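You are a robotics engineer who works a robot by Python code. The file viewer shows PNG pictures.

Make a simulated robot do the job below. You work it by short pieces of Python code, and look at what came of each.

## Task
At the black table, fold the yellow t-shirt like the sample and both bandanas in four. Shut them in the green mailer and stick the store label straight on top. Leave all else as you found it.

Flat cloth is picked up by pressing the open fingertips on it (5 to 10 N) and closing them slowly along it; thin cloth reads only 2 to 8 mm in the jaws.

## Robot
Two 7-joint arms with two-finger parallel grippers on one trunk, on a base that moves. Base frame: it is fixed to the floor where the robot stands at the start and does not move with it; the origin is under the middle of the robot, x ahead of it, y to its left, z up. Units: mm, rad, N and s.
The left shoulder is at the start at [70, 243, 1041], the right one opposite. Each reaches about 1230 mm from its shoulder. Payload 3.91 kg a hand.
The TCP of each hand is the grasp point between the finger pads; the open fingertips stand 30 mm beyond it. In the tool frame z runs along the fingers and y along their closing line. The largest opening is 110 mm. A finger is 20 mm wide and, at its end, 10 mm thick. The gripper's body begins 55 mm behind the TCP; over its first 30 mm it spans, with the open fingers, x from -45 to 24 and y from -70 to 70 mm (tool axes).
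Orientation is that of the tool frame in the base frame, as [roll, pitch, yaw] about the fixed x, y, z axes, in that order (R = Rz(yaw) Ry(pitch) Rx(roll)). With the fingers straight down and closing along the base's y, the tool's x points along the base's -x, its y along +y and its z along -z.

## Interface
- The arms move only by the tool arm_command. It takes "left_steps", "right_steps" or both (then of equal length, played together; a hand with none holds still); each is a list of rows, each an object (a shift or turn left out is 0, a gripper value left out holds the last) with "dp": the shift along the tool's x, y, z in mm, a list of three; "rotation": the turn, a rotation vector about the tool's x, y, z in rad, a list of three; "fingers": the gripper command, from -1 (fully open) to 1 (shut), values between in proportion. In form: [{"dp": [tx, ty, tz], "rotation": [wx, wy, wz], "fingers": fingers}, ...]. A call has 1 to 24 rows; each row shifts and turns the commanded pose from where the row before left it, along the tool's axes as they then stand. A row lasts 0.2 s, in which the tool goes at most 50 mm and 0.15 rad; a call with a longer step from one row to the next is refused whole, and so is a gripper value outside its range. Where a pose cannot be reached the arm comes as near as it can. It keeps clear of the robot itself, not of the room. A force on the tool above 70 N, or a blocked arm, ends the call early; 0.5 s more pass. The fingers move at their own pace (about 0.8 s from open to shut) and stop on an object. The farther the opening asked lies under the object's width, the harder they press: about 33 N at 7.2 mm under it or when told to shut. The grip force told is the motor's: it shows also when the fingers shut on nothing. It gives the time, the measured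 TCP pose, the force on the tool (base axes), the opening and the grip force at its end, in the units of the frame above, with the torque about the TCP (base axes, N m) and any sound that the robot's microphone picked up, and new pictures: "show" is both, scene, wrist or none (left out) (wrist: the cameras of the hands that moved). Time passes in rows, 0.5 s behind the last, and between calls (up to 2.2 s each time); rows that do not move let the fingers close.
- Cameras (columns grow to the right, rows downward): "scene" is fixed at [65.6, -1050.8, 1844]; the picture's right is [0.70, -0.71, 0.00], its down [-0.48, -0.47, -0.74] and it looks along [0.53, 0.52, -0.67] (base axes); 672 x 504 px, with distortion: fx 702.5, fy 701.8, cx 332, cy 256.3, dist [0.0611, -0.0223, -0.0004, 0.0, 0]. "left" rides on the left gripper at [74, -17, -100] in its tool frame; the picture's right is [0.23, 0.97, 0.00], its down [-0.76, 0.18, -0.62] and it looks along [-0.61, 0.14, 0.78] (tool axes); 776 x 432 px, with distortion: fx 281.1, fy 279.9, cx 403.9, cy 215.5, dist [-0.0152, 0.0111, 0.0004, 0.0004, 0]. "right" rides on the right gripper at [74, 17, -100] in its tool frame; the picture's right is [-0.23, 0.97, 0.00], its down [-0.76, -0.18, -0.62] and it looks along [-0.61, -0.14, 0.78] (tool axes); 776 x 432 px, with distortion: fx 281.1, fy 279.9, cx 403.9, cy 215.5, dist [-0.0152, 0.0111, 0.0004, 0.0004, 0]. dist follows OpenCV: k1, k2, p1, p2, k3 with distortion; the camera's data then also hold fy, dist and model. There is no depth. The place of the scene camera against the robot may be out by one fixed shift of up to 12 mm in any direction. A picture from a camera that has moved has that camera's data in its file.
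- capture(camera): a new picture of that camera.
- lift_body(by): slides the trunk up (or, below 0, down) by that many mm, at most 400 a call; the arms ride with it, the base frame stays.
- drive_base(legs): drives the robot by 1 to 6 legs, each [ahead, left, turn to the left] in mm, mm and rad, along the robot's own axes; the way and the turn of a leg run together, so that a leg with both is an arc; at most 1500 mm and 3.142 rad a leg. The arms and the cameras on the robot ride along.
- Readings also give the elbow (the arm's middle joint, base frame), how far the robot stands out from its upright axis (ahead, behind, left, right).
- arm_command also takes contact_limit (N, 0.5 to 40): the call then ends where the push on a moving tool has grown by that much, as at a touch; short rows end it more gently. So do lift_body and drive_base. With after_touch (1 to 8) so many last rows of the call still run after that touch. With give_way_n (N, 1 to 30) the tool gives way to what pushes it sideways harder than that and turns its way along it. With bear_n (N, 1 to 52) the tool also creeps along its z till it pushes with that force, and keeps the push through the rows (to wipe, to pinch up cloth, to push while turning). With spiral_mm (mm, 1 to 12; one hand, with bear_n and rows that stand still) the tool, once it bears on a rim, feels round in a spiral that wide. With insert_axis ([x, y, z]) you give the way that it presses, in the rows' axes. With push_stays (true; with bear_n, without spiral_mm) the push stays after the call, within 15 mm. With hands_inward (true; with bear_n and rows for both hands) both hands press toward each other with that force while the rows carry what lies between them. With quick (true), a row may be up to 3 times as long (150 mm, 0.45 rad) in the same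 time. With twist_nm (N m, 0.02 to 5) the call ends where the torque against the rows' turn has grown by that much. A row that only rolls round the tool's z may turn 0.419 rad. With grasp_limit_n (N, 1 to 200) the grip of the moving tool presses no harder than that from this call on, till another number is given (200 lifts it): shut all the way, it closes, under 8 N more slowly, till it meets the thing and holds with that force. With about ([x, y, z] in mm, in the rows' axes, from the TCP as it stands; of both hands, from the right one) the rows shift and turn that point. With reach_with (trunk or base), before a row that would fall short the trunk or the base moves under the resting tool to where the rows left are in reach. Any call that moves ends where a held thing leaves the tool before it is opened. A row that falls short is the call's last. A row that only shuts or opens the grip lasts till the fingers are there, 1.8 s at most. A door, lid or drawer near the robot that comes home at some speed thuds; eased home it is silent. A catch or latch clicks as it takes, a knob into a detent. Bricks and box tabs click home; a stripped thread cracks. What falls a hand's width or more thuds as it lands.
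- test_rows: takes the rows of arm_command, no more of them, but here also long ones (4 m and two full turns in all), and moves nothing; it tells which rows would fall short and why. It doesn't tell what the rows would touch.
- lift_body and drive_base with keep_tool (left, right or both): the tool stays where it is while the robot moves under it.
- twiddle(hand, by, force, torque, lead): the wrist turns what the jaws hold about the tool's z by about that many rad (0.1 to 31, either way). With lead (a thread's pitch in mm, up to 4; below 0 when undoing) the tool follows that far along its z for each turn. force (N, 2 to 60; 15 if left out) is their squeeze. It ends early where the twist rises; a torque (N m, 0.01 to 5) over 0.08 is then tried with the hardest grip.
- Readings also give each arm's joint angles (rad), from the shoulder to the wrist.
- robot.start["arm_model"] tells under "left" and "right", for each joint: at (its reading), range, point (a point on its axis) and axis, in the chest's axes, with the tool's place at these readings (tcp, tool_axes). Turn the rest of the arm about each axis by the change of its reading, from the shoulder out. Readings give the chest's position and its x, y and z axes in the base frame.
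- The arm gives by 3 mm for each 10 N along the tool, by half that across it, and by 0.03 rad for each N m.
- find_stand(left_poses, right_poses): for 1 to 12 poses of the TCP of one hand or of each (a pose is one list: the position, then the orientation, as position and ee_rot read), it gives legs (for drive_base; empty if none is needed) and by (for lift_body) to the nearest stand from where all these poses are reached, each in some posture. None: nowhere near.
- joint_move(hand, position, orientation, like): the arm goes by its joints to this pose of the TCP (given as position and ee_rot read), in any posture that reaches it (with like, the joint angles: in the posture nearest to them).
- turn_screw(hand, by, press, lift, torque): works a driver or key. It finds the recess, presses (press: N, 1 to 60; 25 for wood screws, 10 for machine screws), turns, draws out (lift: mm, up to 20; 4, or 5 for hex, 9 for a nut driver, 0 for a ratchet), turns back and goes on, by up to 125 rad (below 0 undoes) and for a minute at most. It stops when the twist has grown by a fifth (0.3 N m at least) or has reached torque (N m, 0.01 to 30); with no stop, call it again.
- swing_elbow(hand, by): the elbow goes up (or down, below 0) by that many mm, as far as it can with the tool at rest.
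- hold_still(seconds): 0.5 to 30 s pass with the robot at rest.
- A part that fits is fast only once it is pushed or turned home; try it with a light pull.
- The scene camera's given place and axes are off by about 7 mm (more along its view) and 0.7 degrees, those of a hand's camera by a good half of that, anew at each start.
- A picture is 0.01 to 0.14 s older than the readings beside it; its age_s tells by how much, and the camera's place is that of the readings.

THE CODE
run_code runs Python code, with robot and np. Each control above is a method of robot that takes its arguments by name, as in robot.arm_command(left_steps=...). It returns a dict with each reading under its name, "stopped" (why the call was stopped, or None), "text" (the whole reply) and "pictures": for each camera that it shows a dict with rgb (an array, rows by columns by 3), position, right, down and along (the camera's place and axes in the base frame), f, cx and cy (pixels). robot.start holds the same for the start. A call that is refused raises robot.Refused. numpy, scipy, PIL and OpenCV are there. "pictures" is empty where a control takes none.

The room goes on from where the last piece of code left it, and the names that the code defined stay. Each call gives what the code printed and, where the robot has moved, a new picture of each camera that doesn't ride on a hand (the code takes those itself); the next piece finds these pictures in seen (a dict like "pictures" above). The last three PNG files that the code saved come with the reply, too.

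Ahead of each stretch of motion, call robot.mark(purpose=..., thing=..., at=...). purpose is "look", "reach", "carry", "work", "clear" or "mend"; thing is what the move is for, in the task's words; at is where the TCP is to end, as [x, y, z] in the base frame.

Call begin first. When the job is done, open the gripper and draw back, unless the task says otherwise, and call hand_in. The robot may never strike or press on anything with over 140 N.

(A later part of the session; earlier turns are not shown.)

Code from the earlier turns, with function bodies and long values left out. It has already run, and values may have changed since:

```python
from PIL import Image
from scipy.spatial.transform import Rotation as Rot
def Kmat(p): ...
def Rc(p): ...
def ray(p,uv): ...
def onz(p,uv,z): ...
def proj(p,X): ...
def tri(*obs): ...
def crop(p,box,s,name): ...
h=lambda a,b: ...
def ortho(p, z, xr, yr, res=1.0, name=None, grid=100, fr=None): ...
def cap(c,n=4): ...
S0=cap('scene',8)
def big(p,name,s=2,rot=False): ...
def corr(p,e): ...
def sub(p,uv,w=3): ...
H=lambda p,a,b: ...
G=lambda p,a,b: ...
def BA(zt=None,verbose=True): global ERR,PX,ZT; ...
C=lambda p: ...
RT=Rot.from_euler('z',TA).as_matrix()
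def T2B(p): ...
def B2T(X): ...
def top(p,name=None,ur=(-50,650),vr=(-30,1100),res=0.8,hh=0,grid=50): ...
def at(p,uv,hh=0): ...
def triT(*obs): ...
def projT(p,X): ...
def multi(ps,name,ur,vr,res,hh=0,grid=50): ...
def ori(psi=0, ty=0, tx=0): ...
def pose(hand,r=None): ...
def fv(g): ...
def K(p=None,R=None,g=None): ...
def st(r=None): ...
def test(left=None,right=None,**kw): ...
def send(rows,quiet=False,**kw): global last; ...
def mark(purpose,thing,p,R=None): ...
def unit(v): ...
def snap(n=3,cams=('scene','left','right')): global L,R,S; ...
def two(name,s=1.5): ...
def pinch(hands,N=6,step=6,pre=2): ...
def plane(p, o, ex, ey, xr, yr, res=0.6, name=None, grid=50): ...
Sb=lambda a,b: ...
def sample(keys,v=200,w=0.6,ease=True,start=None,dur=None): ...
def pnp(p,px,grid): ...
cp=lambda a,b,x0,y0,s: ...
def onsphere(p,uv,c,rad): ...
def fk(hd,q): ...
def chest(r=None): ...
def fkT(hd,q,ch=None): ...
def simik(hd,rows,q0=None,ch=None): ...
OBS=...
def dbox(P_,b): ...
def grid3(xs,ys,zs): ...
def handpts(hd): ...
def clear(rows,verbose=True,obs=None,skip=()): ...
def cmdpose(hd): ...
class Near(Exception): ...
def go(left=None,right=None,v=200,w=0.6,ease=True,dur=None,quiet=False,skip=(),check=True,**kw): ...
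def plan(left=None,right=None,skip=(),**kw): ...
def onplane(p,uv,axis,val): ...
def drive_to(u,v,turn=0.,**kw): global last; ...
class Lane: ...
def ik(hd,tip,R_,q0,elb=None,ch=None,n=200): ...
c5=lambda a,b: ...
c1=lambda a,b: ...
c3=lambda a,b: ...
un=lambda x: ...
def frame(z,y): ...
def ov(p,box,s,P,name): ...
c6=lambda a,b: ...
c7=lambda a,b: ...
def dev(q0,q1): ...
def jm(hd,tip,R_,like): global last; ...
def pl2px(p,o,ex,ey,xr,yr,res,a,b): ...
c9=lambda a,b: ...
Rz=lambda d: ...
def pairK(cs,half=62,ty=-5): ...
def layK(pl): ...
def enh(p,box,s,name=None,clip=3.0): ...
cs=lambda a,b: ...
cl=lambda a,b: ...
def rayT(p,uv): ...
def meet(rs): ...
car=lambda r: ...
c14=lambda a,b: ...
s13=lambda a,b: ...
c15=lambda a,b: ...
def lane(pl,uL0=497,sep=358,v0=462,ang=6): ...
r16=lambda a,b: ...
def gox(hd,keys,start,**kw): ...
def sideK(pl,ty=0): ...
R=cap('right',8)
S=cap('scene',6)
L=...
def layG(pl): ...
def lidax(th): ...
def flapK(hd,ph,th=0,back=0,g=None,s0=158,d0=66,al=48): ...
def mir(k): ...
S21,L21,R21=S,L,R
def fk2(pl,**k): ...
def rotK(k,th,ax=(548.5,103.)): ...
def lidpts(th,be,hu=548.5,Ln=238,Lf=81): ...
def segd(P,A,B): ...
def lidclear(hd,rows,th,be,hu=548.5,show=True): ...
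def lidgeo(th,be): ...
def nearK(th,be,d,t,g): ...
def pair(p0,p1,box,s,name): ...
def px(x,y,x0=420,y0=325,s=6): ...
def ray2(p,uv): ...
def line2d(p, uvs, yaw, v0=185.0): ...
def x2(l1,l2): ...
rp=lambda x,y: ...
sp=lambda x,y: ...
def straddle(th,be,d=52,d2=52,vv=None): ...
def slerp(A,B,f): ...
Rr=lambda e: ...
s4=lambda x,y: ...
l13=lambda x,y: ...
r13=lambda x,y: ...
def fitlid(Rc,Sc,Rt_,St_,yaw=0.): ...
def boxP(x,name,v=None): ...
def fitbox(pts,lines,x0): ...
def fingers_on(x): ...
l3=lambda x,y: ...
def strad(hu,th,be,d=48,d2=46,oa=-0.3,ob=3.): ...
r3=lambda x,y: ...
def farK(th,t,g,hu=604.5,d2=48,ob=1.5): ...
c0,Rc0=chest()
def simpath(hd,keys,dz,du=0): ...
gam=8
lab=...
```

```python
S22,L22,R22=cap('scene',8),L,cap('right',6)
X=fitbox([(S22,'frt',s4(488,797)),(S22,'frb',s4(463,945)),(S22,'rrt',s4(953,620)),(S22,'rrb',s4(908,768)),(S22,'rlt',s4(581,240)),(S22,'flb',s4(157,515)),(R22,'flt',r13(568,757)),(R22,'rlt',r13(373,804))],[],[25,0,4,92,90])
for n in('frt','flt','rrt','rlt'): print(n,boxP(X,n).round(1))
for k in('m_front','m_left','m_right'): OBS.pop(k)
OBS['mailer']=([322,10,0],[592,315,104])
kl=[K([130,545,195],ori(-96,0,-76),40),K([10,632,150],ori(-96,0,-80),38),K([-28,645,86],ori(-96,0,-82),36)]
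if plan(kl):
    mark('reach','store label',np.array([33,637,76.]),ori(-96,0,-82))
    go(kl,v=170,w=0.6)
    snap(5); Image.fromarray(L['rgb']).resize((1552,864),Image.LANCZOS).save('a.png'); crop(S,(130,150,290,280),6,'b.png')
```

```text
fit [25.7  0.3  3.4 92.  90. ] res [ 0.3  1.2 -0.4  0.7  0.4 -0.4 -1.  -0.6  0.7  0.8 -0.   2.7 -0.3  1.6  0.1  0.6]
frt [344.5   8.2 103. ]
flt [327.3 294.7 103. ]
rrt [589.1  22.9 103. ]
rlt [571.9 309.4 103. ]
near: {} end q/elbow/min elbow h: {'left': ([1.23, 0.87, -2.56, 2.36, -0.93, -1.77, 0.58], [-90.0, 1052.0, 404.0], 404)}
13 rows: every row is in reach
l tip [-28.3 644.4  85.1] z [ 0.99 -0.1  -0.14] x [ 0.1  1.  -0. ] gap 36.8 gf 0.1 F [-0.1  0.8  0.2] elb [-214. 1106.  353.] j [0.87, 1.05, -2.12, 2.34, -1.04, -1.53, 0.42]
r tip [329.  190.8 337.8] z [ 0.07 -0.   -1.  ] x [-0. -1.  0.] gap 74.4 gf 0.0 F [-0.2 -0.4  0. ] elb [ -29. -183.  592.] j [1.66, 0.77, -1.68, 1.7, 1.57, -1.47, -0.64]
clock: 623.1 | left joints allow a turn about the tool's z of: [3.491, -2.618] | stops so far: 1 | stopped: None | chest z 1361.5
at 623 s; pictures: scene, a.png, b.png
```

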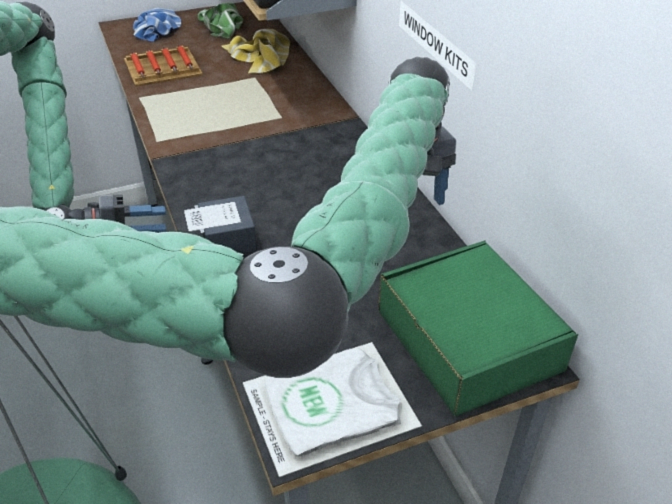

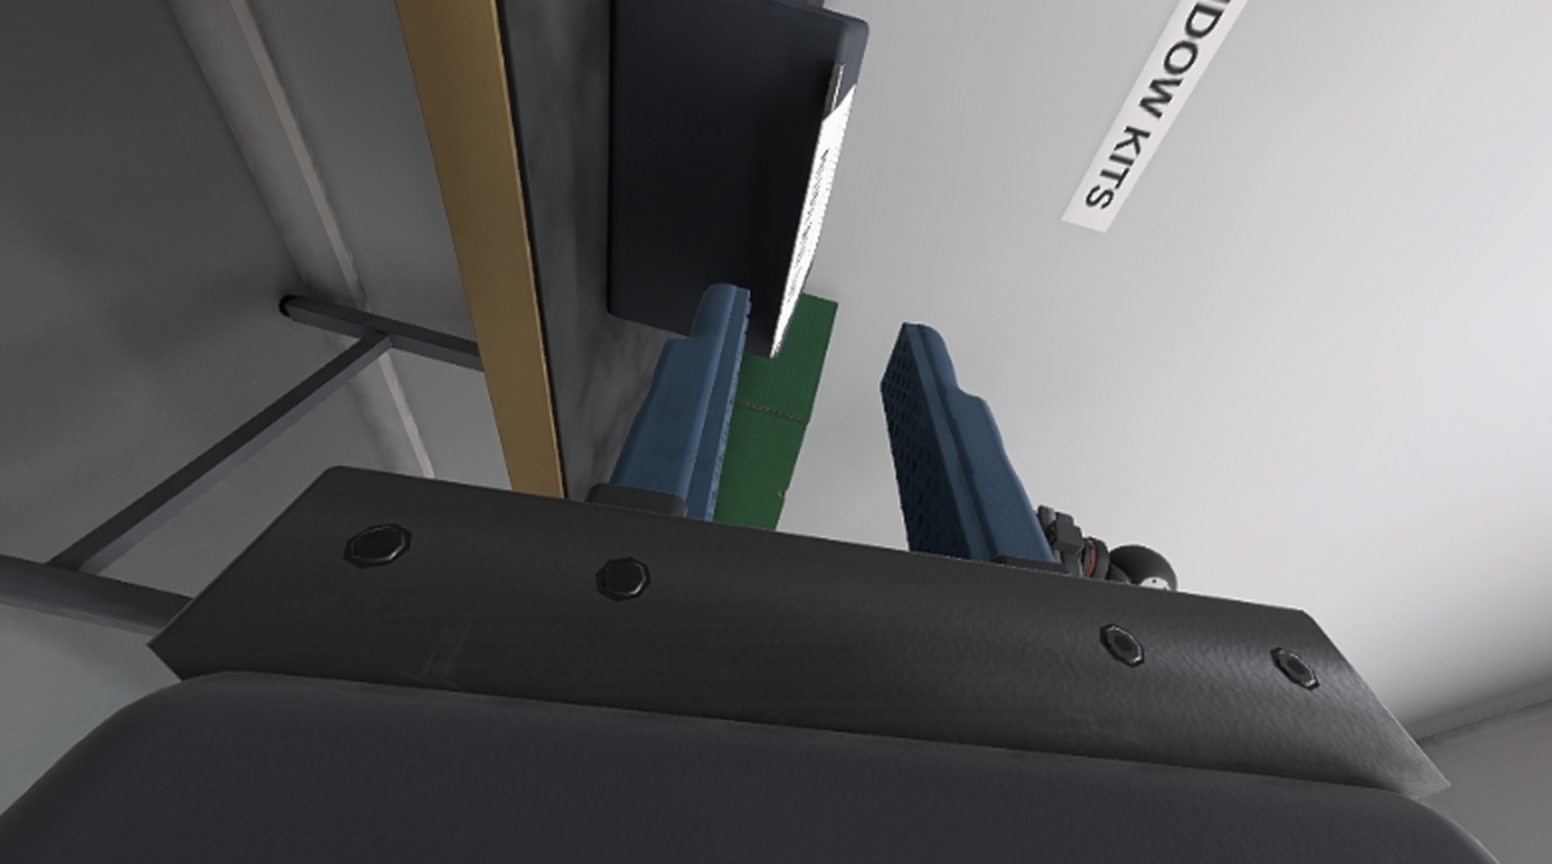

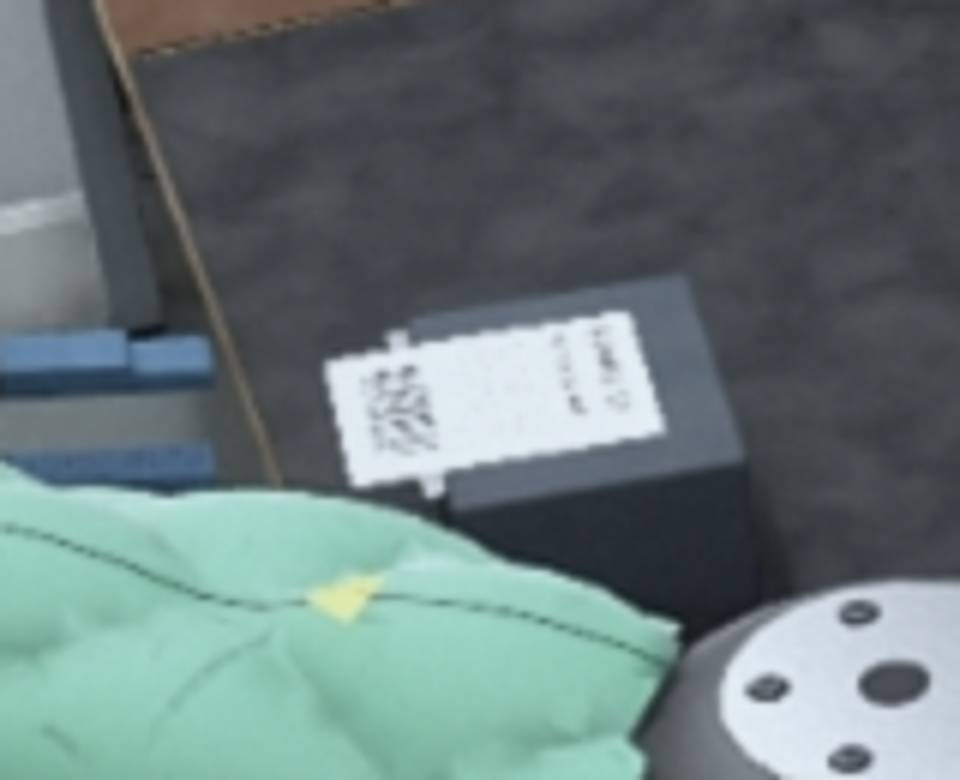

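```python
S23,L23=S,L
crop(L,(365,0,455,190),6,'a.png')
s6=lambda x,y:(130+x/6-.5,150+y/6-.5); l2=lambda x,y:(x/2-.5,y/2-.5)
nl_=triT((S,s6(325,361)),(L,l2(823,122))); nr_=triT((S,s6(353,488)),(L,l2(773,357)))
print('near left',nl_,'near right',nr_)
print('far left',triT((S,s6(629,310)),(L,l2(856,84))))
print('bar left front',triT((S,s6(387,333)),(L,l2(838,65))))
for hh in(76,78):
    print(hh,[onplane(S,s6(*q_),2,hh)[:2] for q_ in((325,361),(353,488),(629,310),(667,431),(387,333),(425,498))])
```

```text
near left (array([ 18.8, 683.7,  70.2]), [1.5, 1.5]) near right (array([ 11.2, 606.6,  70.5]), [1.0, 1.0])
far left (array([133.3, 671.6,  70.8]), [1.5, 1.5])
bar left front (array([ 44.6, 693.2,  69.1]), [1.8, 1.8])
76 [array([ 18.4, 678.4]), array([ 10.9, 601.2]), array([132.4, 667.2]), array([125.1, 591.2]), array([ 43.9, 686.8]), array([ 33.5, 586.1])]
78 [array([ 18.1, 675.8]), array([ 10.6, 598.7]), array([131.9, 664.6]), array([124.6, 588.7]), array([ 43.5, 684.1]), array([ 33.2, 583.7])]
at 623 s; pictures: a.png
```

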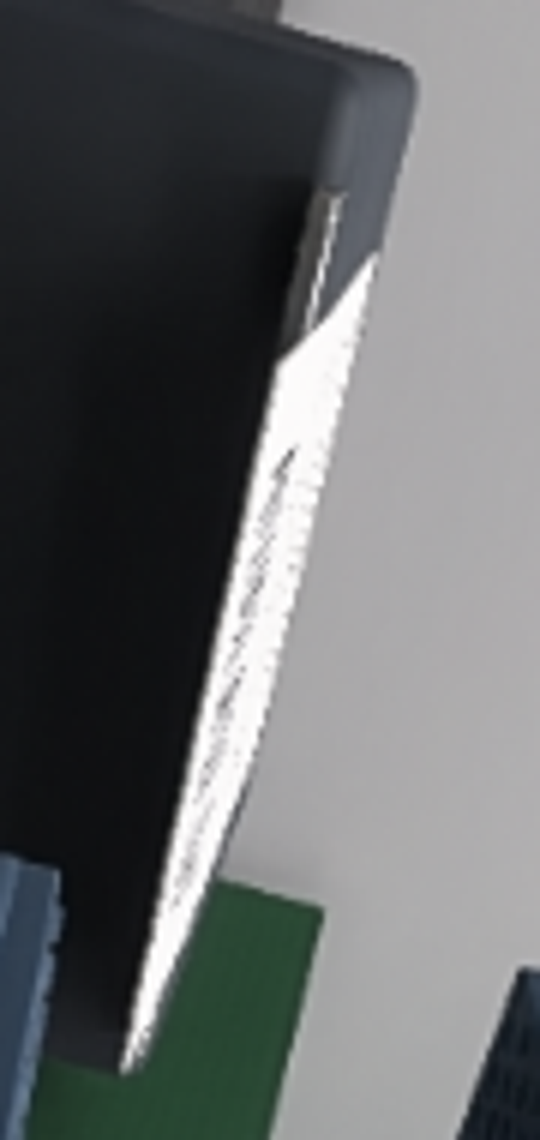

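```python
yawL=-5.9; eL=np.array([np.cos(np.radians(yawL)),np.sin(np.radians(yawL)),0])
pg=np.array([15,645.1,70.5])+19.5*eL
def labR(gam,yaw=yawL): return ori(-90+yaw,0,-90+gam)
kl=[K(pg-32*eL+[0,0,2],labR(3),26),K(pg,labR(2),20)]
if plan(kl,skip=('label','disp')):
    go(kl,v=55,skip=('label','disp'))
    snap(3,('left',)); crop(L,(300,0,520,280),4,'a.png')
```

```text
near: {} end q/elbow/min elbow h: {'left': ([0.9, 1.0, -2.08, 2.21, -1.06, -1.51, 0.49], [-186.0, 1093.0, 344.0], 344)}
2 rows: every row is in reach
l tip [ 34.  643.1  70.8] z [ 0.99 -0.11 -0.04] x [0.11 0.99 0.  ] gap 20.7 gf 0.0 F [0.2 0.8 0.2] elb [-193. 1092.  346.] j [0.9, 1.01, -2.07, 2.21, -1.07, -1.5, 0.49]
r tip [329.2 190.5 337.8] z [ 0.07 -0.   -1.  ] x [-0. -1.  0.] gap 74.4 gf 0.1 F [-0.3 -0.4  0. ] elb [ -29. -183.  591.] j [1.66, 0.77, -1.68, 1.7, 1.57, -1.47, -0.64]
clock: 625.1 | left joints allow a turn about the tool's z of: [3.665, -2.618] | stops so far: 1 | stopped: None | chest z 1360.9
at 625 s; pictures: scene, a.png
```

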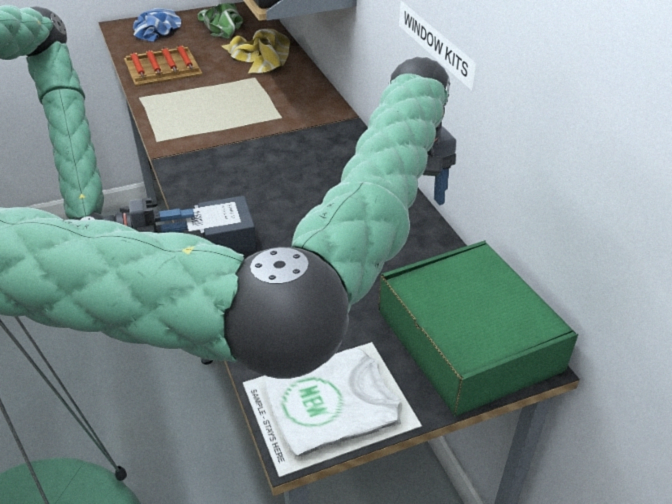

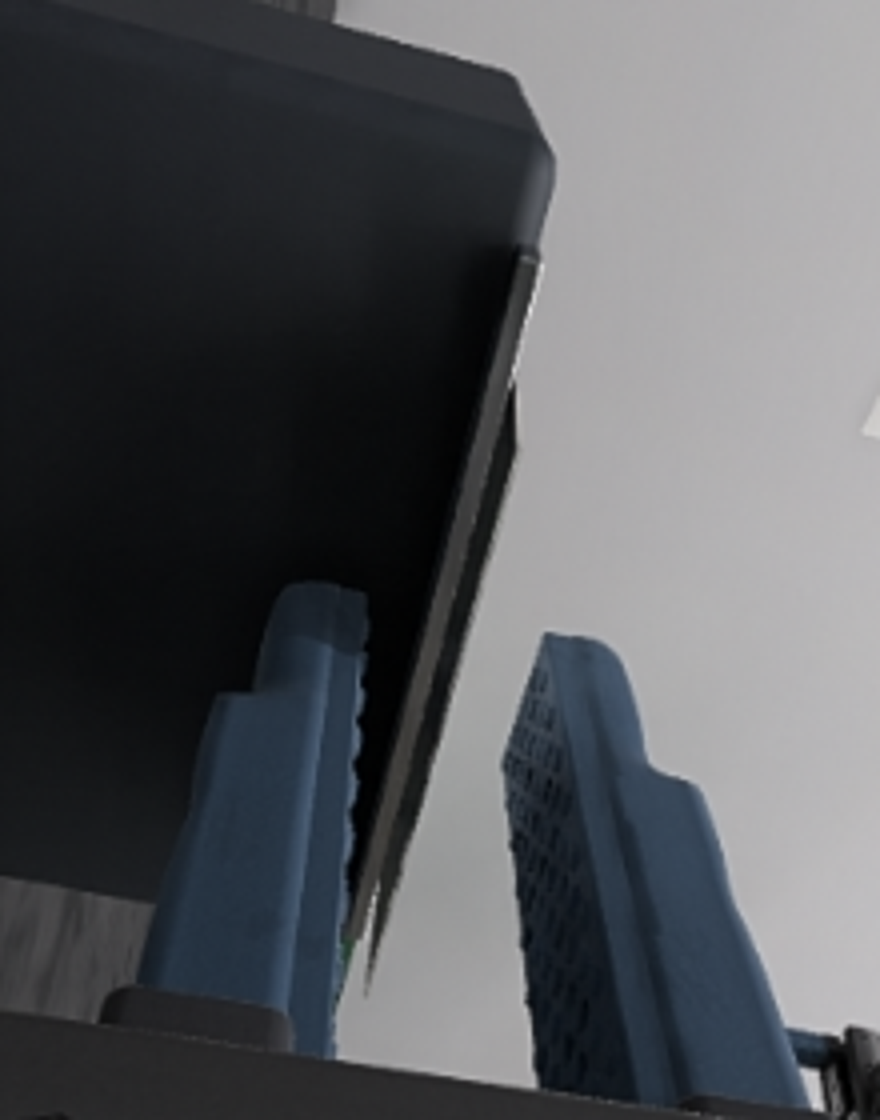

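```python
send({'left':[{'fingers':1.}]},grasp_limit_n=200)
p0=pose('left')[0]
kl=[K(p0+2*eL+[0,0,8],labR(7)),K(p0+6*eL+[0,0,21],labR(14))]
mark('work','store label',p0+14*eL+[0,0,85],labR(20))
go(kl,v=22,w=0.2,skip=('label','disp'),contact_limit=10)
snap(3); crop(L,(300,0,560,280),4,'a.png'); crop(S,(150,170,280,270),8,'b.png')
```

```text
l tip [ 34.7 642.9  71.9] z [ 0.99 -0.11 -0.03] x [0.11 0.99 0.  ] gap 0.1 gf 33.2 F [0.8 1.  3. ] elb [-193. 1092.  346.] j [0.9, 1.0, -2.07, 2.21, -1.07, -1.5, 0.49]
r tip [329.  190.4 337.8] z [ 0.07 -0.   -1.  ] x [-0. -1.  0.] gap 74.4 gf 0.0 F [-0.3 -0.5  0. ] elb [ -29. -183.  591.] j [1.66, 0.77, -1.68, 1.7, 1.57, -1.47, -0.64]
clock: 625.9 | left joints allow a turn about the tool's z of: [3.665, -2.618] | stops so far: 1 | stopped: None | chest z 1361.0
l tip [ 40.6 643.3  92. ] z [ 0.96 -0.1  -0.25] x [0.1  0.99 0.  ] gap 0.0 gf 33.3 F [0.2 1.1 0. ] elb [-195. 1109.  381.] j [0.98, 1.06, -2.05, 2.33, -0.79, -1.39, 0.39]
r tip [329.3 190.6 337.7] z [ 0.07 -0.   -1.  ] x [-0. -1.  0.] gap 74.4 gf 0.0 F [-0.3 -0.4  0.1] elb [ -29. -183.  592.] j [1.66, 0.77, -1.68, 1.7, 1.57, -1.47, -0.64]
clock: 628.0 | left joints allow a turn about the tool's z of: [3.665, -2.793] | stops so far: 1 | stopped: None | chest z 1361.4
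at 628 s; pictures: scene, a.png, b.png
```

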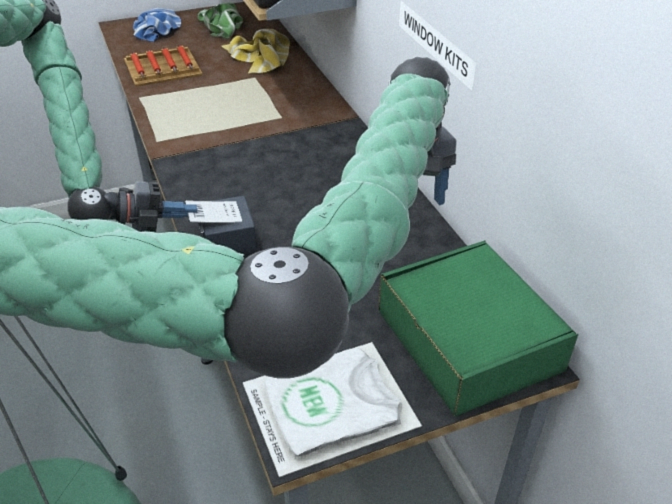

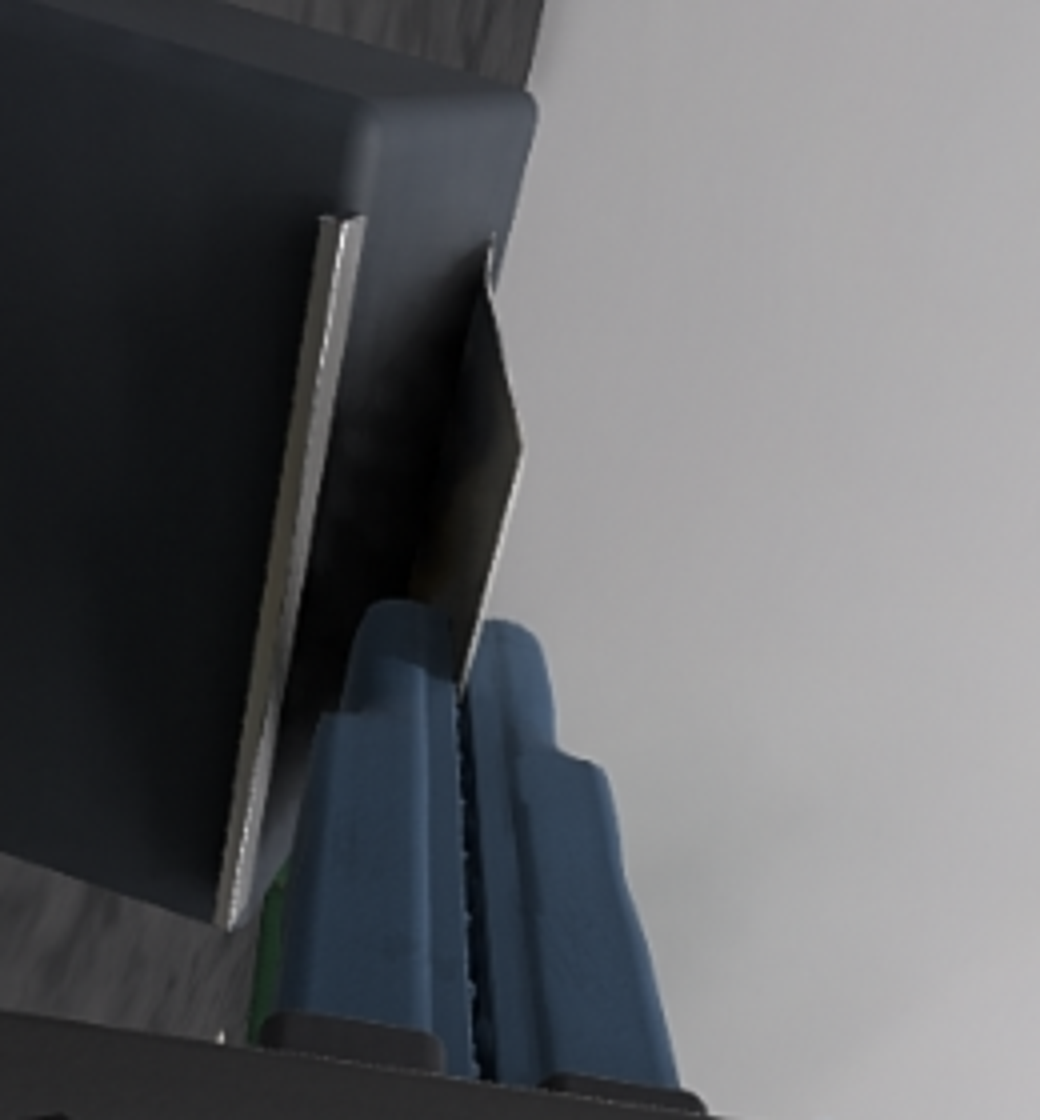

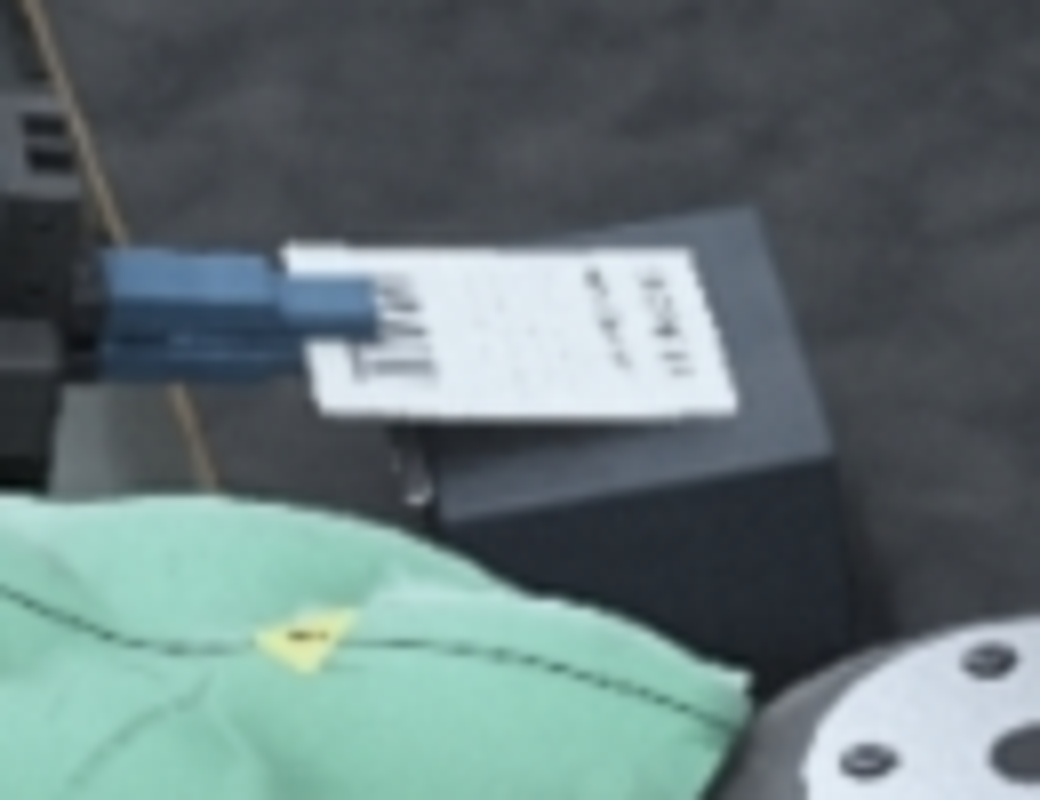

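```python
kl=[K(p0+12*eL+[0,0,42],labR(17)),K(p0+18*eL+[0,0,85],labR(14))]
go(kl,v=50,w=0.3,skip=('label','disp'))
snap(3); crop(L,(280,0,560,280),4,'a.png'); crop(S,(150,130,300,270),7,'b.png')
```

```text
l tip [ 52.4 641.3 157.4] z [ 0.97 -0.1  -0.24] x [ 0.1   0.99 -0.  ] gap 0.0 gf 33.0 F [0.2 0.8 0.1] elb [-202. 1122.  410.] j [1.05, 1.11, -2.01, 2.43, -0.7, -1.38, 0.31]
r tip [329.2 190.6 337.8] z [ 0.07 -0.   -1.  ] x [-0. -1.  0.] gap 74.4 gf 0.0 F [-0.1 -0.3  0. ] elb [ -29. -183.  592.] j [1.66, 0.77, -1.68, 1.7, 1.57, -1.47, -0.64]
clock: 630.1 | left joints allow a turn about the tool's z of: [3.491, -2.967] | stops so far: 1 | stopped: None | chest z 1361.1
at 630 s; pictures: scene, a.png, b.png
```

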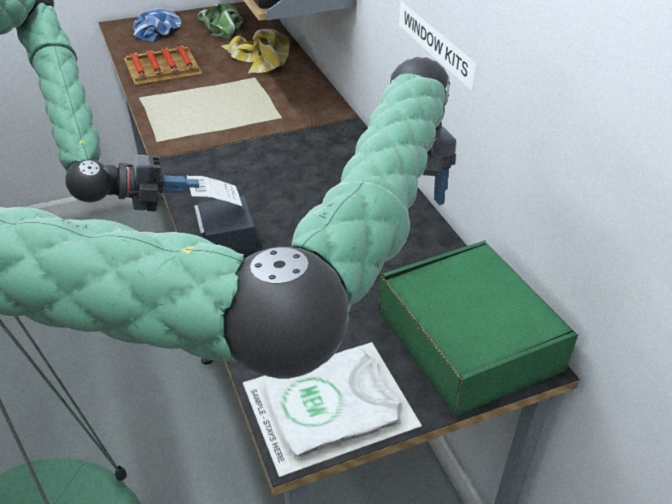

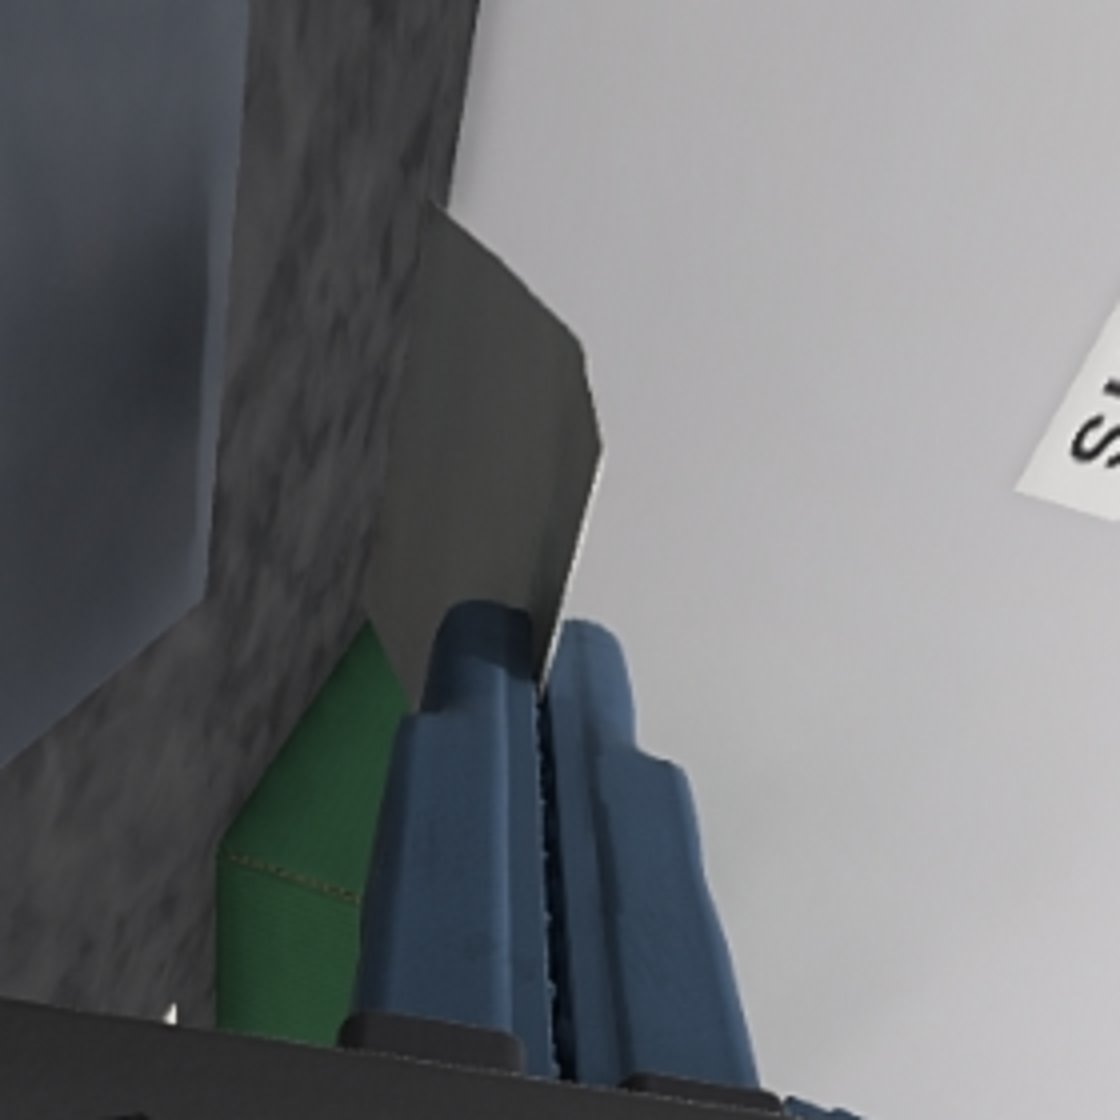

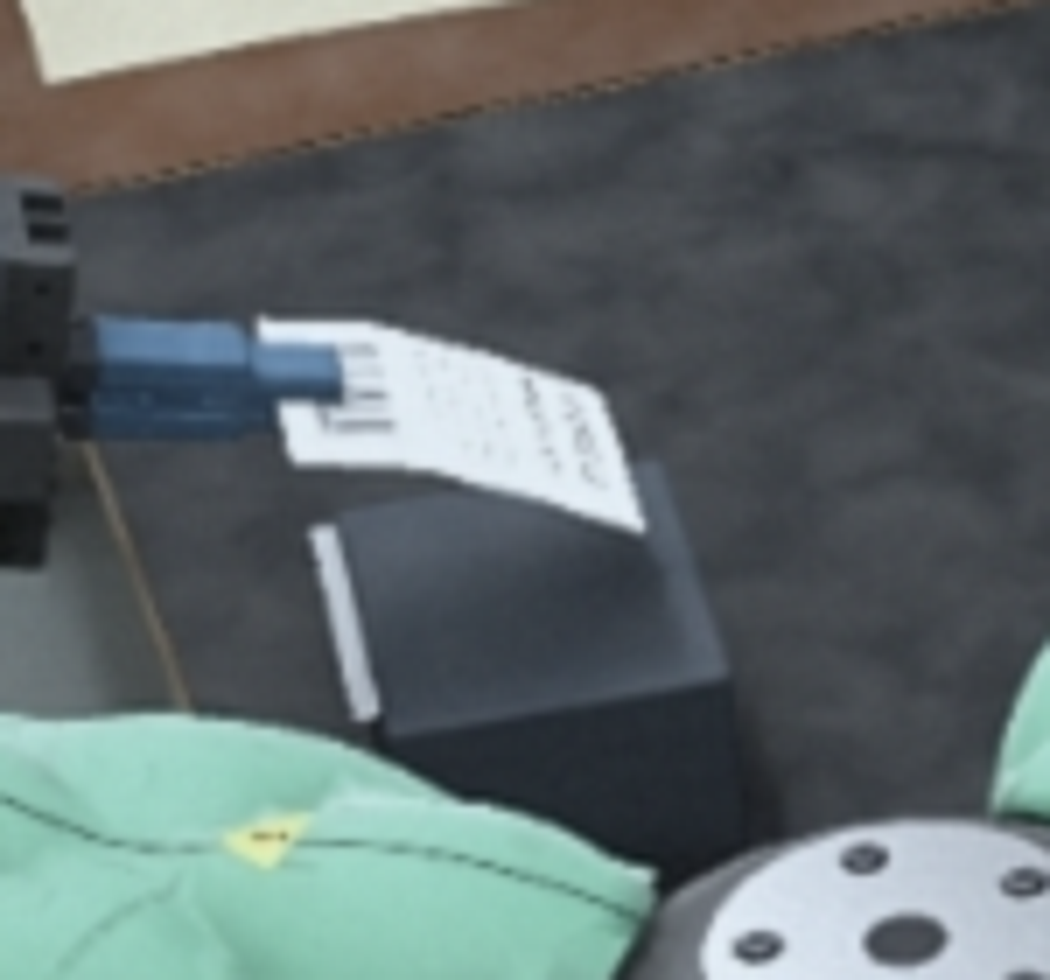

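```python
s7=lambda x,y:(150+x/7-.5,130+y/7-.5); l4=lambda x,y:(280+x/4-.5,y/4-.5)
p,R_=pose('left')
for nm,a,b in[('near L',(258,318),(602,445)),('joint L',(372,321),(581,345)),('far L',(598,386),(430,200))]:
    P,e=triT((S,s7(*a)),(L,l4(*b))); print(nm,(R_.T@(P-p)).round(1),e)
BY=3.4; BC=np.array([457.7,158.8,0]); bx=np.array([np.cos(np.radians(BY)),np.sin(np.radians(BY)),0]); by_=np.array([-bx[1],bx[0],0])
def BP(x,y,h): return BC+x*bx+y*by_+[0,0,h]
kl=[K([165,460,188],labR(11,-2)),K([322,225,182],labR(8,2)),K(BP(-41,0,158),labR(8,BY))]
kr=[K([385,178,305],ori(62,3),55),K([452,166,255],ori(28,8),40),K(BP(42,0,205),ori(BY,10),30)]
if plan(kl,kr,skip=('label',)):
    mark('carry','store label',BP(-41,0,108),labR(20,BY))
    go(kl,kr,v=150,w=0.6,skip=('label',))
```

```text
near L [ 38.9  -0.6 -19.7] [1.6, 1.6]
joint L [39.4 -0.5 15.7] [1.9, 1.9]
far L [ 39.9 -22.4  90.7] [2.7, 2.7]
near: {('left', 'hand', 'mailer'): (-3, 18), ('right', 'fore', 'wall'): (14, 18)} end q/elbow/min elbow h: {'left': ([1.12, -0.01, -1.68, 1.26, -0.31, -1.38, 0.2], [56.0, 611.0, 319.0], 315), 'right': ([1.5, 0.42, -1.73, 0.88, 1.7, -1.54, 0.38], [71.0, -19.0, 518.0], 518)}
18 rows: every row is in reach
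at 630 s; pictures: scene
```

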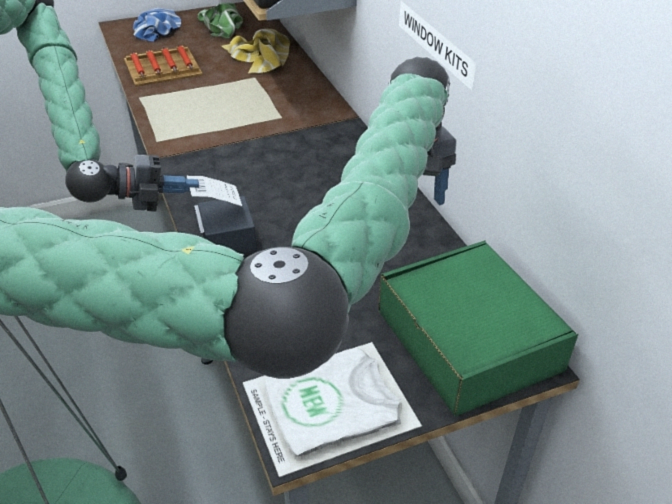

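```python
OBS['mailer']=([333.5,10,0],[592,190,104]); OBS['mailer2']=([327,190,0],[592,315,104]); OBS.pop('label')
kl=[K([165,460,188],labR(11,-2)),K([322,225,184],labR(8,2)),K(BP(-43,0,162),labR(8,BY))]
kr=[K([385,178,305],ori(62,3),55),K([452,166,255],ori(28,6),40),K(BP(40,0,205),ori(BY,7),30)]
if plan(kl,kr):
    mark('carry','store label',BP(-41,0,108),labR(20,BY))
    go(kl,kr,v=150,w=0.6)
```

```text
near: {('left', 'hand', 'mailer'): (10, 18), ('left', 'hand', 'mailer2'): (17, 18)} end q/elbow/min elbow h: {'left': ([1.13, -0.01, -1.68, 1.27, -0.31, -1.39, 0.2], [57.0, 612.0, 320.0], 316), 'right': ([1.51, 0.45, -1.72, 0.95, 1.68, -1.49, 0.42], [65.0, -35.0, 520.0], 520)}
18 rows: every row is in reach
l tip [413.2 153.4 161.2] z [ 0.99  0.05 -0.14] x [-0.05  1.    0.  ] gap 0.0 gf 32.6 F [0.5 0.7 0.2] elb [ 56. 612. 325.] j [1.14, 0.0, -1.69, 1.29, -0.3, -1.4, 0.21]
r tip [498.  160.3 205.1] z [-0.12 -0.01 -0.99] x [-0.99 -0.06  0.12] gap 30.4 gf 0.1 F [-0.4 -0.3  0.7] elb [ 62. -39. 524.] j [1.52, 0.45, -1.73, 0.97, 1.68, -1.49, 0.44]
clock: 635.7 | left joints allow a turn about the tool's z of: [3.84, -3.316] | right joints allow a turn about the tool's z of: [2.618, -3.316] | stops so far: 1 | stopped: None | chest z 1360.7
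at 636 s; pictures: scene
```

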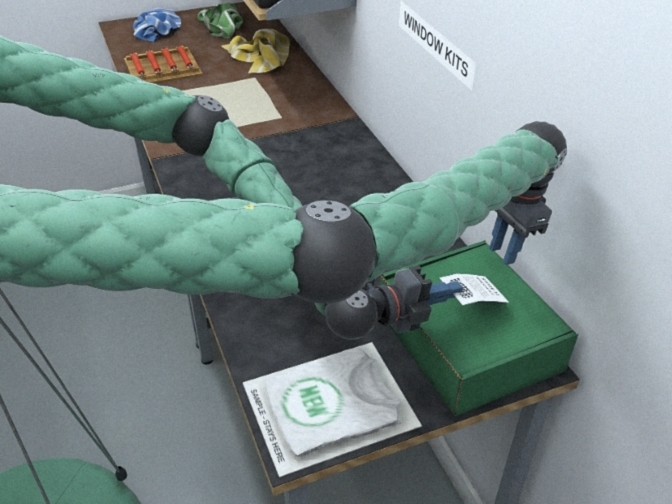

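```python
snap(5); two('a.png',1.4); crop(S,(370,220,600,430),5,'b.png')
```

```text
at 636 s; pictures: a.png, b.png
```

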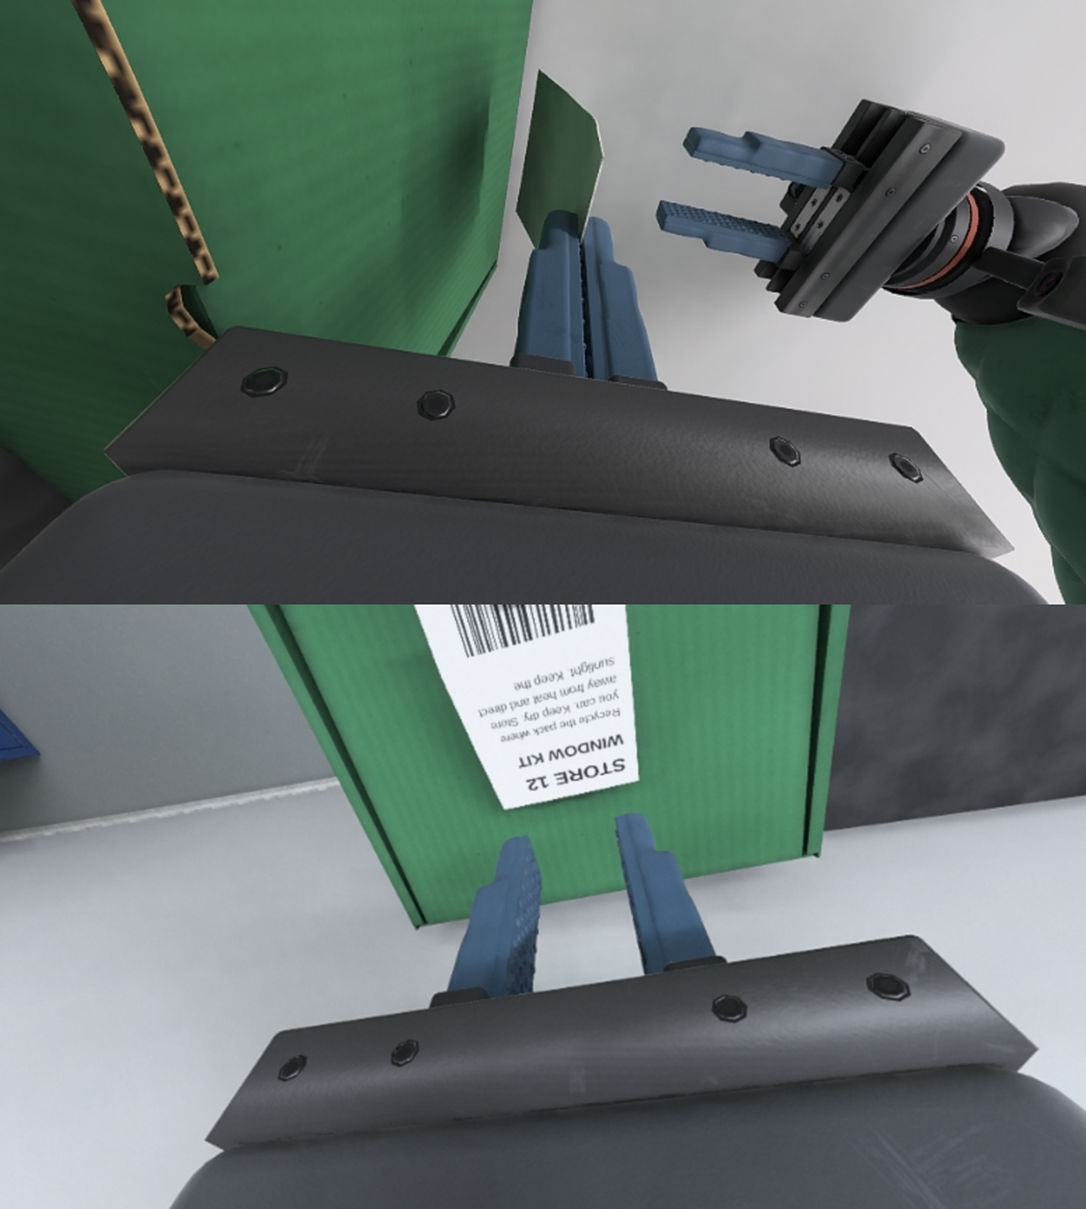

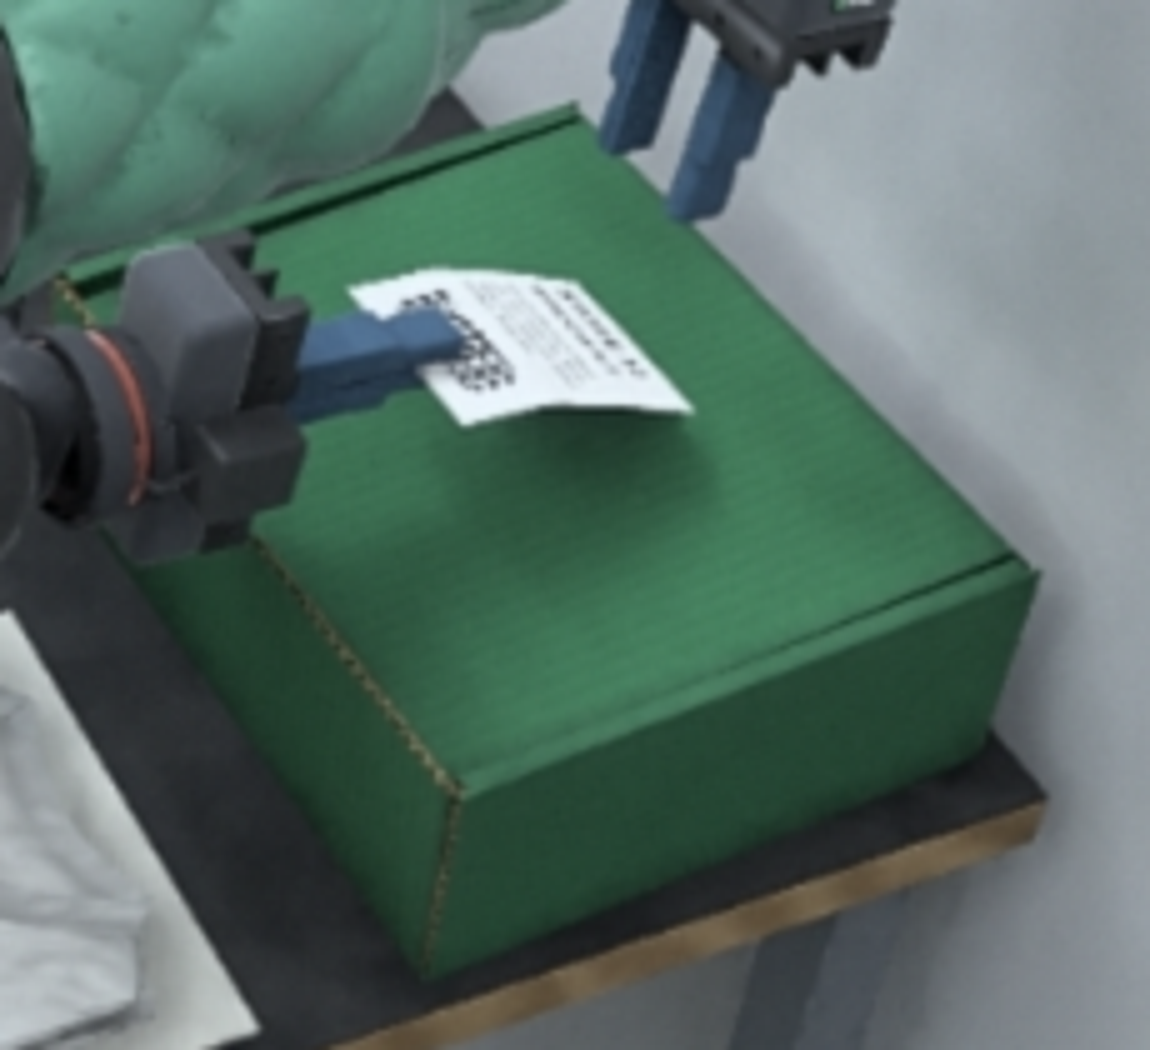

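```python
r14=lambda x,y:(x/1.4-.15,(y-605)/1.4-.15); l14=lambda x,y:(x/1.4-.15,y/1.4-.15); s5=lambda x,y:(370+x/5-.5,220+y/5-.5)
fl,e1=triT((R,r14(638,780)),(L,l14(540,70)),(S,s5(577,281))); fr,e2=triT((R,r14(504,809)),(L,l14(516,208)),(S,s5(694,412)))
print('far L',fl,e1,'far R',fr,e2)
a=onplane(R,r14(638,780),2,124); b=onplane(R,r14(504,809),2,124); print('label far edge angle',np.degrees(np.arctan2(*(-(a-b)[0],(a-b)[1]))).round(2),np.linalg.norm(a-b).round(1),(a+b)/2)
def ang(u1,u2,hh):
    a=onplane(R,r14(*u1),2,hh); b=onplane(R,r14(*u2),2,hh); d=b-a; return np.degrees(np.arctan2(d[1],d[0])).round(2),a,b
print('box left',ang((851,606),(819,857),103)); print('box right',ang((249,606),(417,930),103)); print('box back',ang((417,930),(819,857),103))
print('front wall top',onplane(L,l14(207,278),2,103),onplane(L,l14(80,2),2,103))
top(R,'a.png',(380,620),(-10,330),0.35,103,50);
```

```text
far L [498.6 196.1 124.4] [1.0, 1.0, 1.7] far R [502.9 120.  123.5] [1.7, 1.4, 1.5]
label far edge angle 3.43 76.9 [500.5 156.8 124. ]
box left (np.float64(3.18), array([436.8, 303.7, 103. ]), array([571.7, 311.2, 103. ]))
box right (np.float64(3.53), array([387.9,  11.8, 103. ]), array([590.4,  24.3, 103. ]))
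box back (np.float64(93.73), array([590.4,  24.3, 103. ]), array([571.7, 311.2, 103. ]))
front wall top [326.9 170.1 103. ] [324.8 207.1 103. ]
at 636 s; pictures: a.png
```

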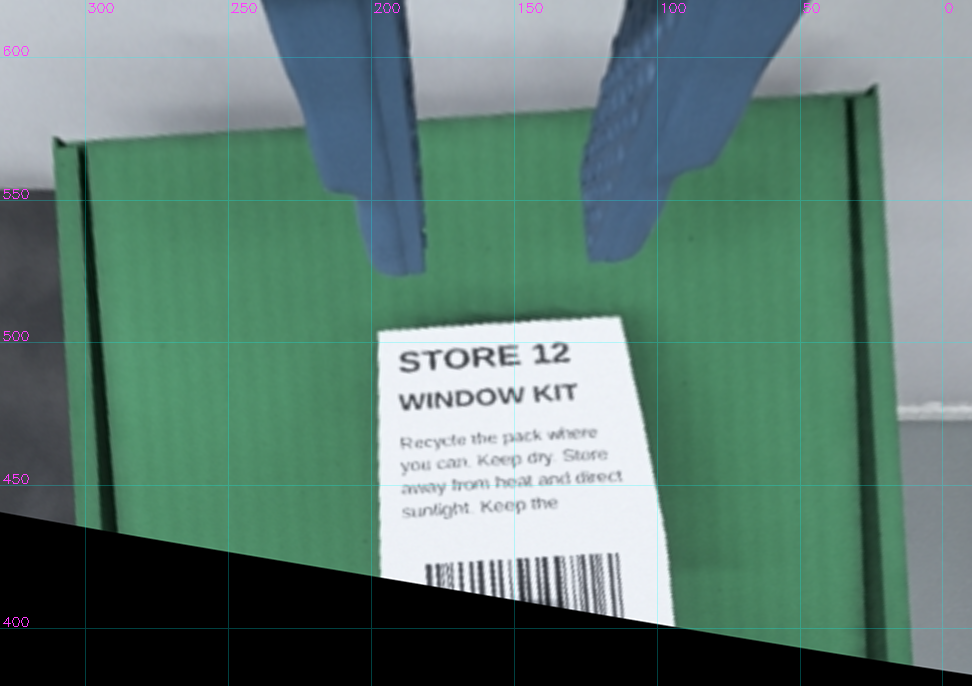

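```python
kl=[K(BP(-36,2,141),labR(8,BY)),K(BP(-39.5,2,122),labR(14,BY)),K(BP(-41.5,2,110),labR(21,BY))]
kr=[K(BP(40,2,180),ori(BY,7),30),K(BP(40,2,150),ori(BY,7),30),K(BP(40,2,122),ori(BY,7),30)]
if plan(kl,kr,skip=('mailer',)):
    go(kl,kr,v=45,w=0.25,skip=('mailer',))
    snap(3); two('a.png',1.4); crop(S,(370,220,600,430),5,'b.png')
```

```text
near: {('left', 'hand', 'mailer2'): (13, 2)} end q/elbow/min elbow h: {'left': ([1.1, 0.0, -1.64, 1.26, -0.11, -1.33, 0.13], [56.0, 612.0, 308.0], 308), 'right': ([1.43, 0.41, -1.74, 0.9, 1.66, -1.42, 0.41], [72.0, -22.0, 477.0], 477)}
5 rows: every row is in reach
l tip [415.7 158.5 109.8] z [ 0.93  0.06 -0.36] x [-0.06  1.   -0.  ] gap 0.0 gf 32.7 F [-0.1  0.2  0. ] elb [ 48. 612. 311.] j [1.1, 0.0, -1.64, 1.26, -0.11, -1.33, 0.13]
r tip [497.3 163.  122.3] z [-0.12 -0.01 -0.99] x [-0.99 -0.06  0.12] gap 30.4 gf 0.1 F [-0.2 -0.2  0.6] elb [ 64. -20. 480.] j [1.43, 0.41, -1.74, 0.89, 1.65, -1.42, 0.41]
clock: 638.3 | left joints allow a turn about the tool's z of: [3.84, -3.142] | right joints allow a turn about the tool's z of: [2.618, -3.316] | stops so far: 1 | stopped: None | chest z 1361.2
at 638 s; pictures: scene, a.png, b.png
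```

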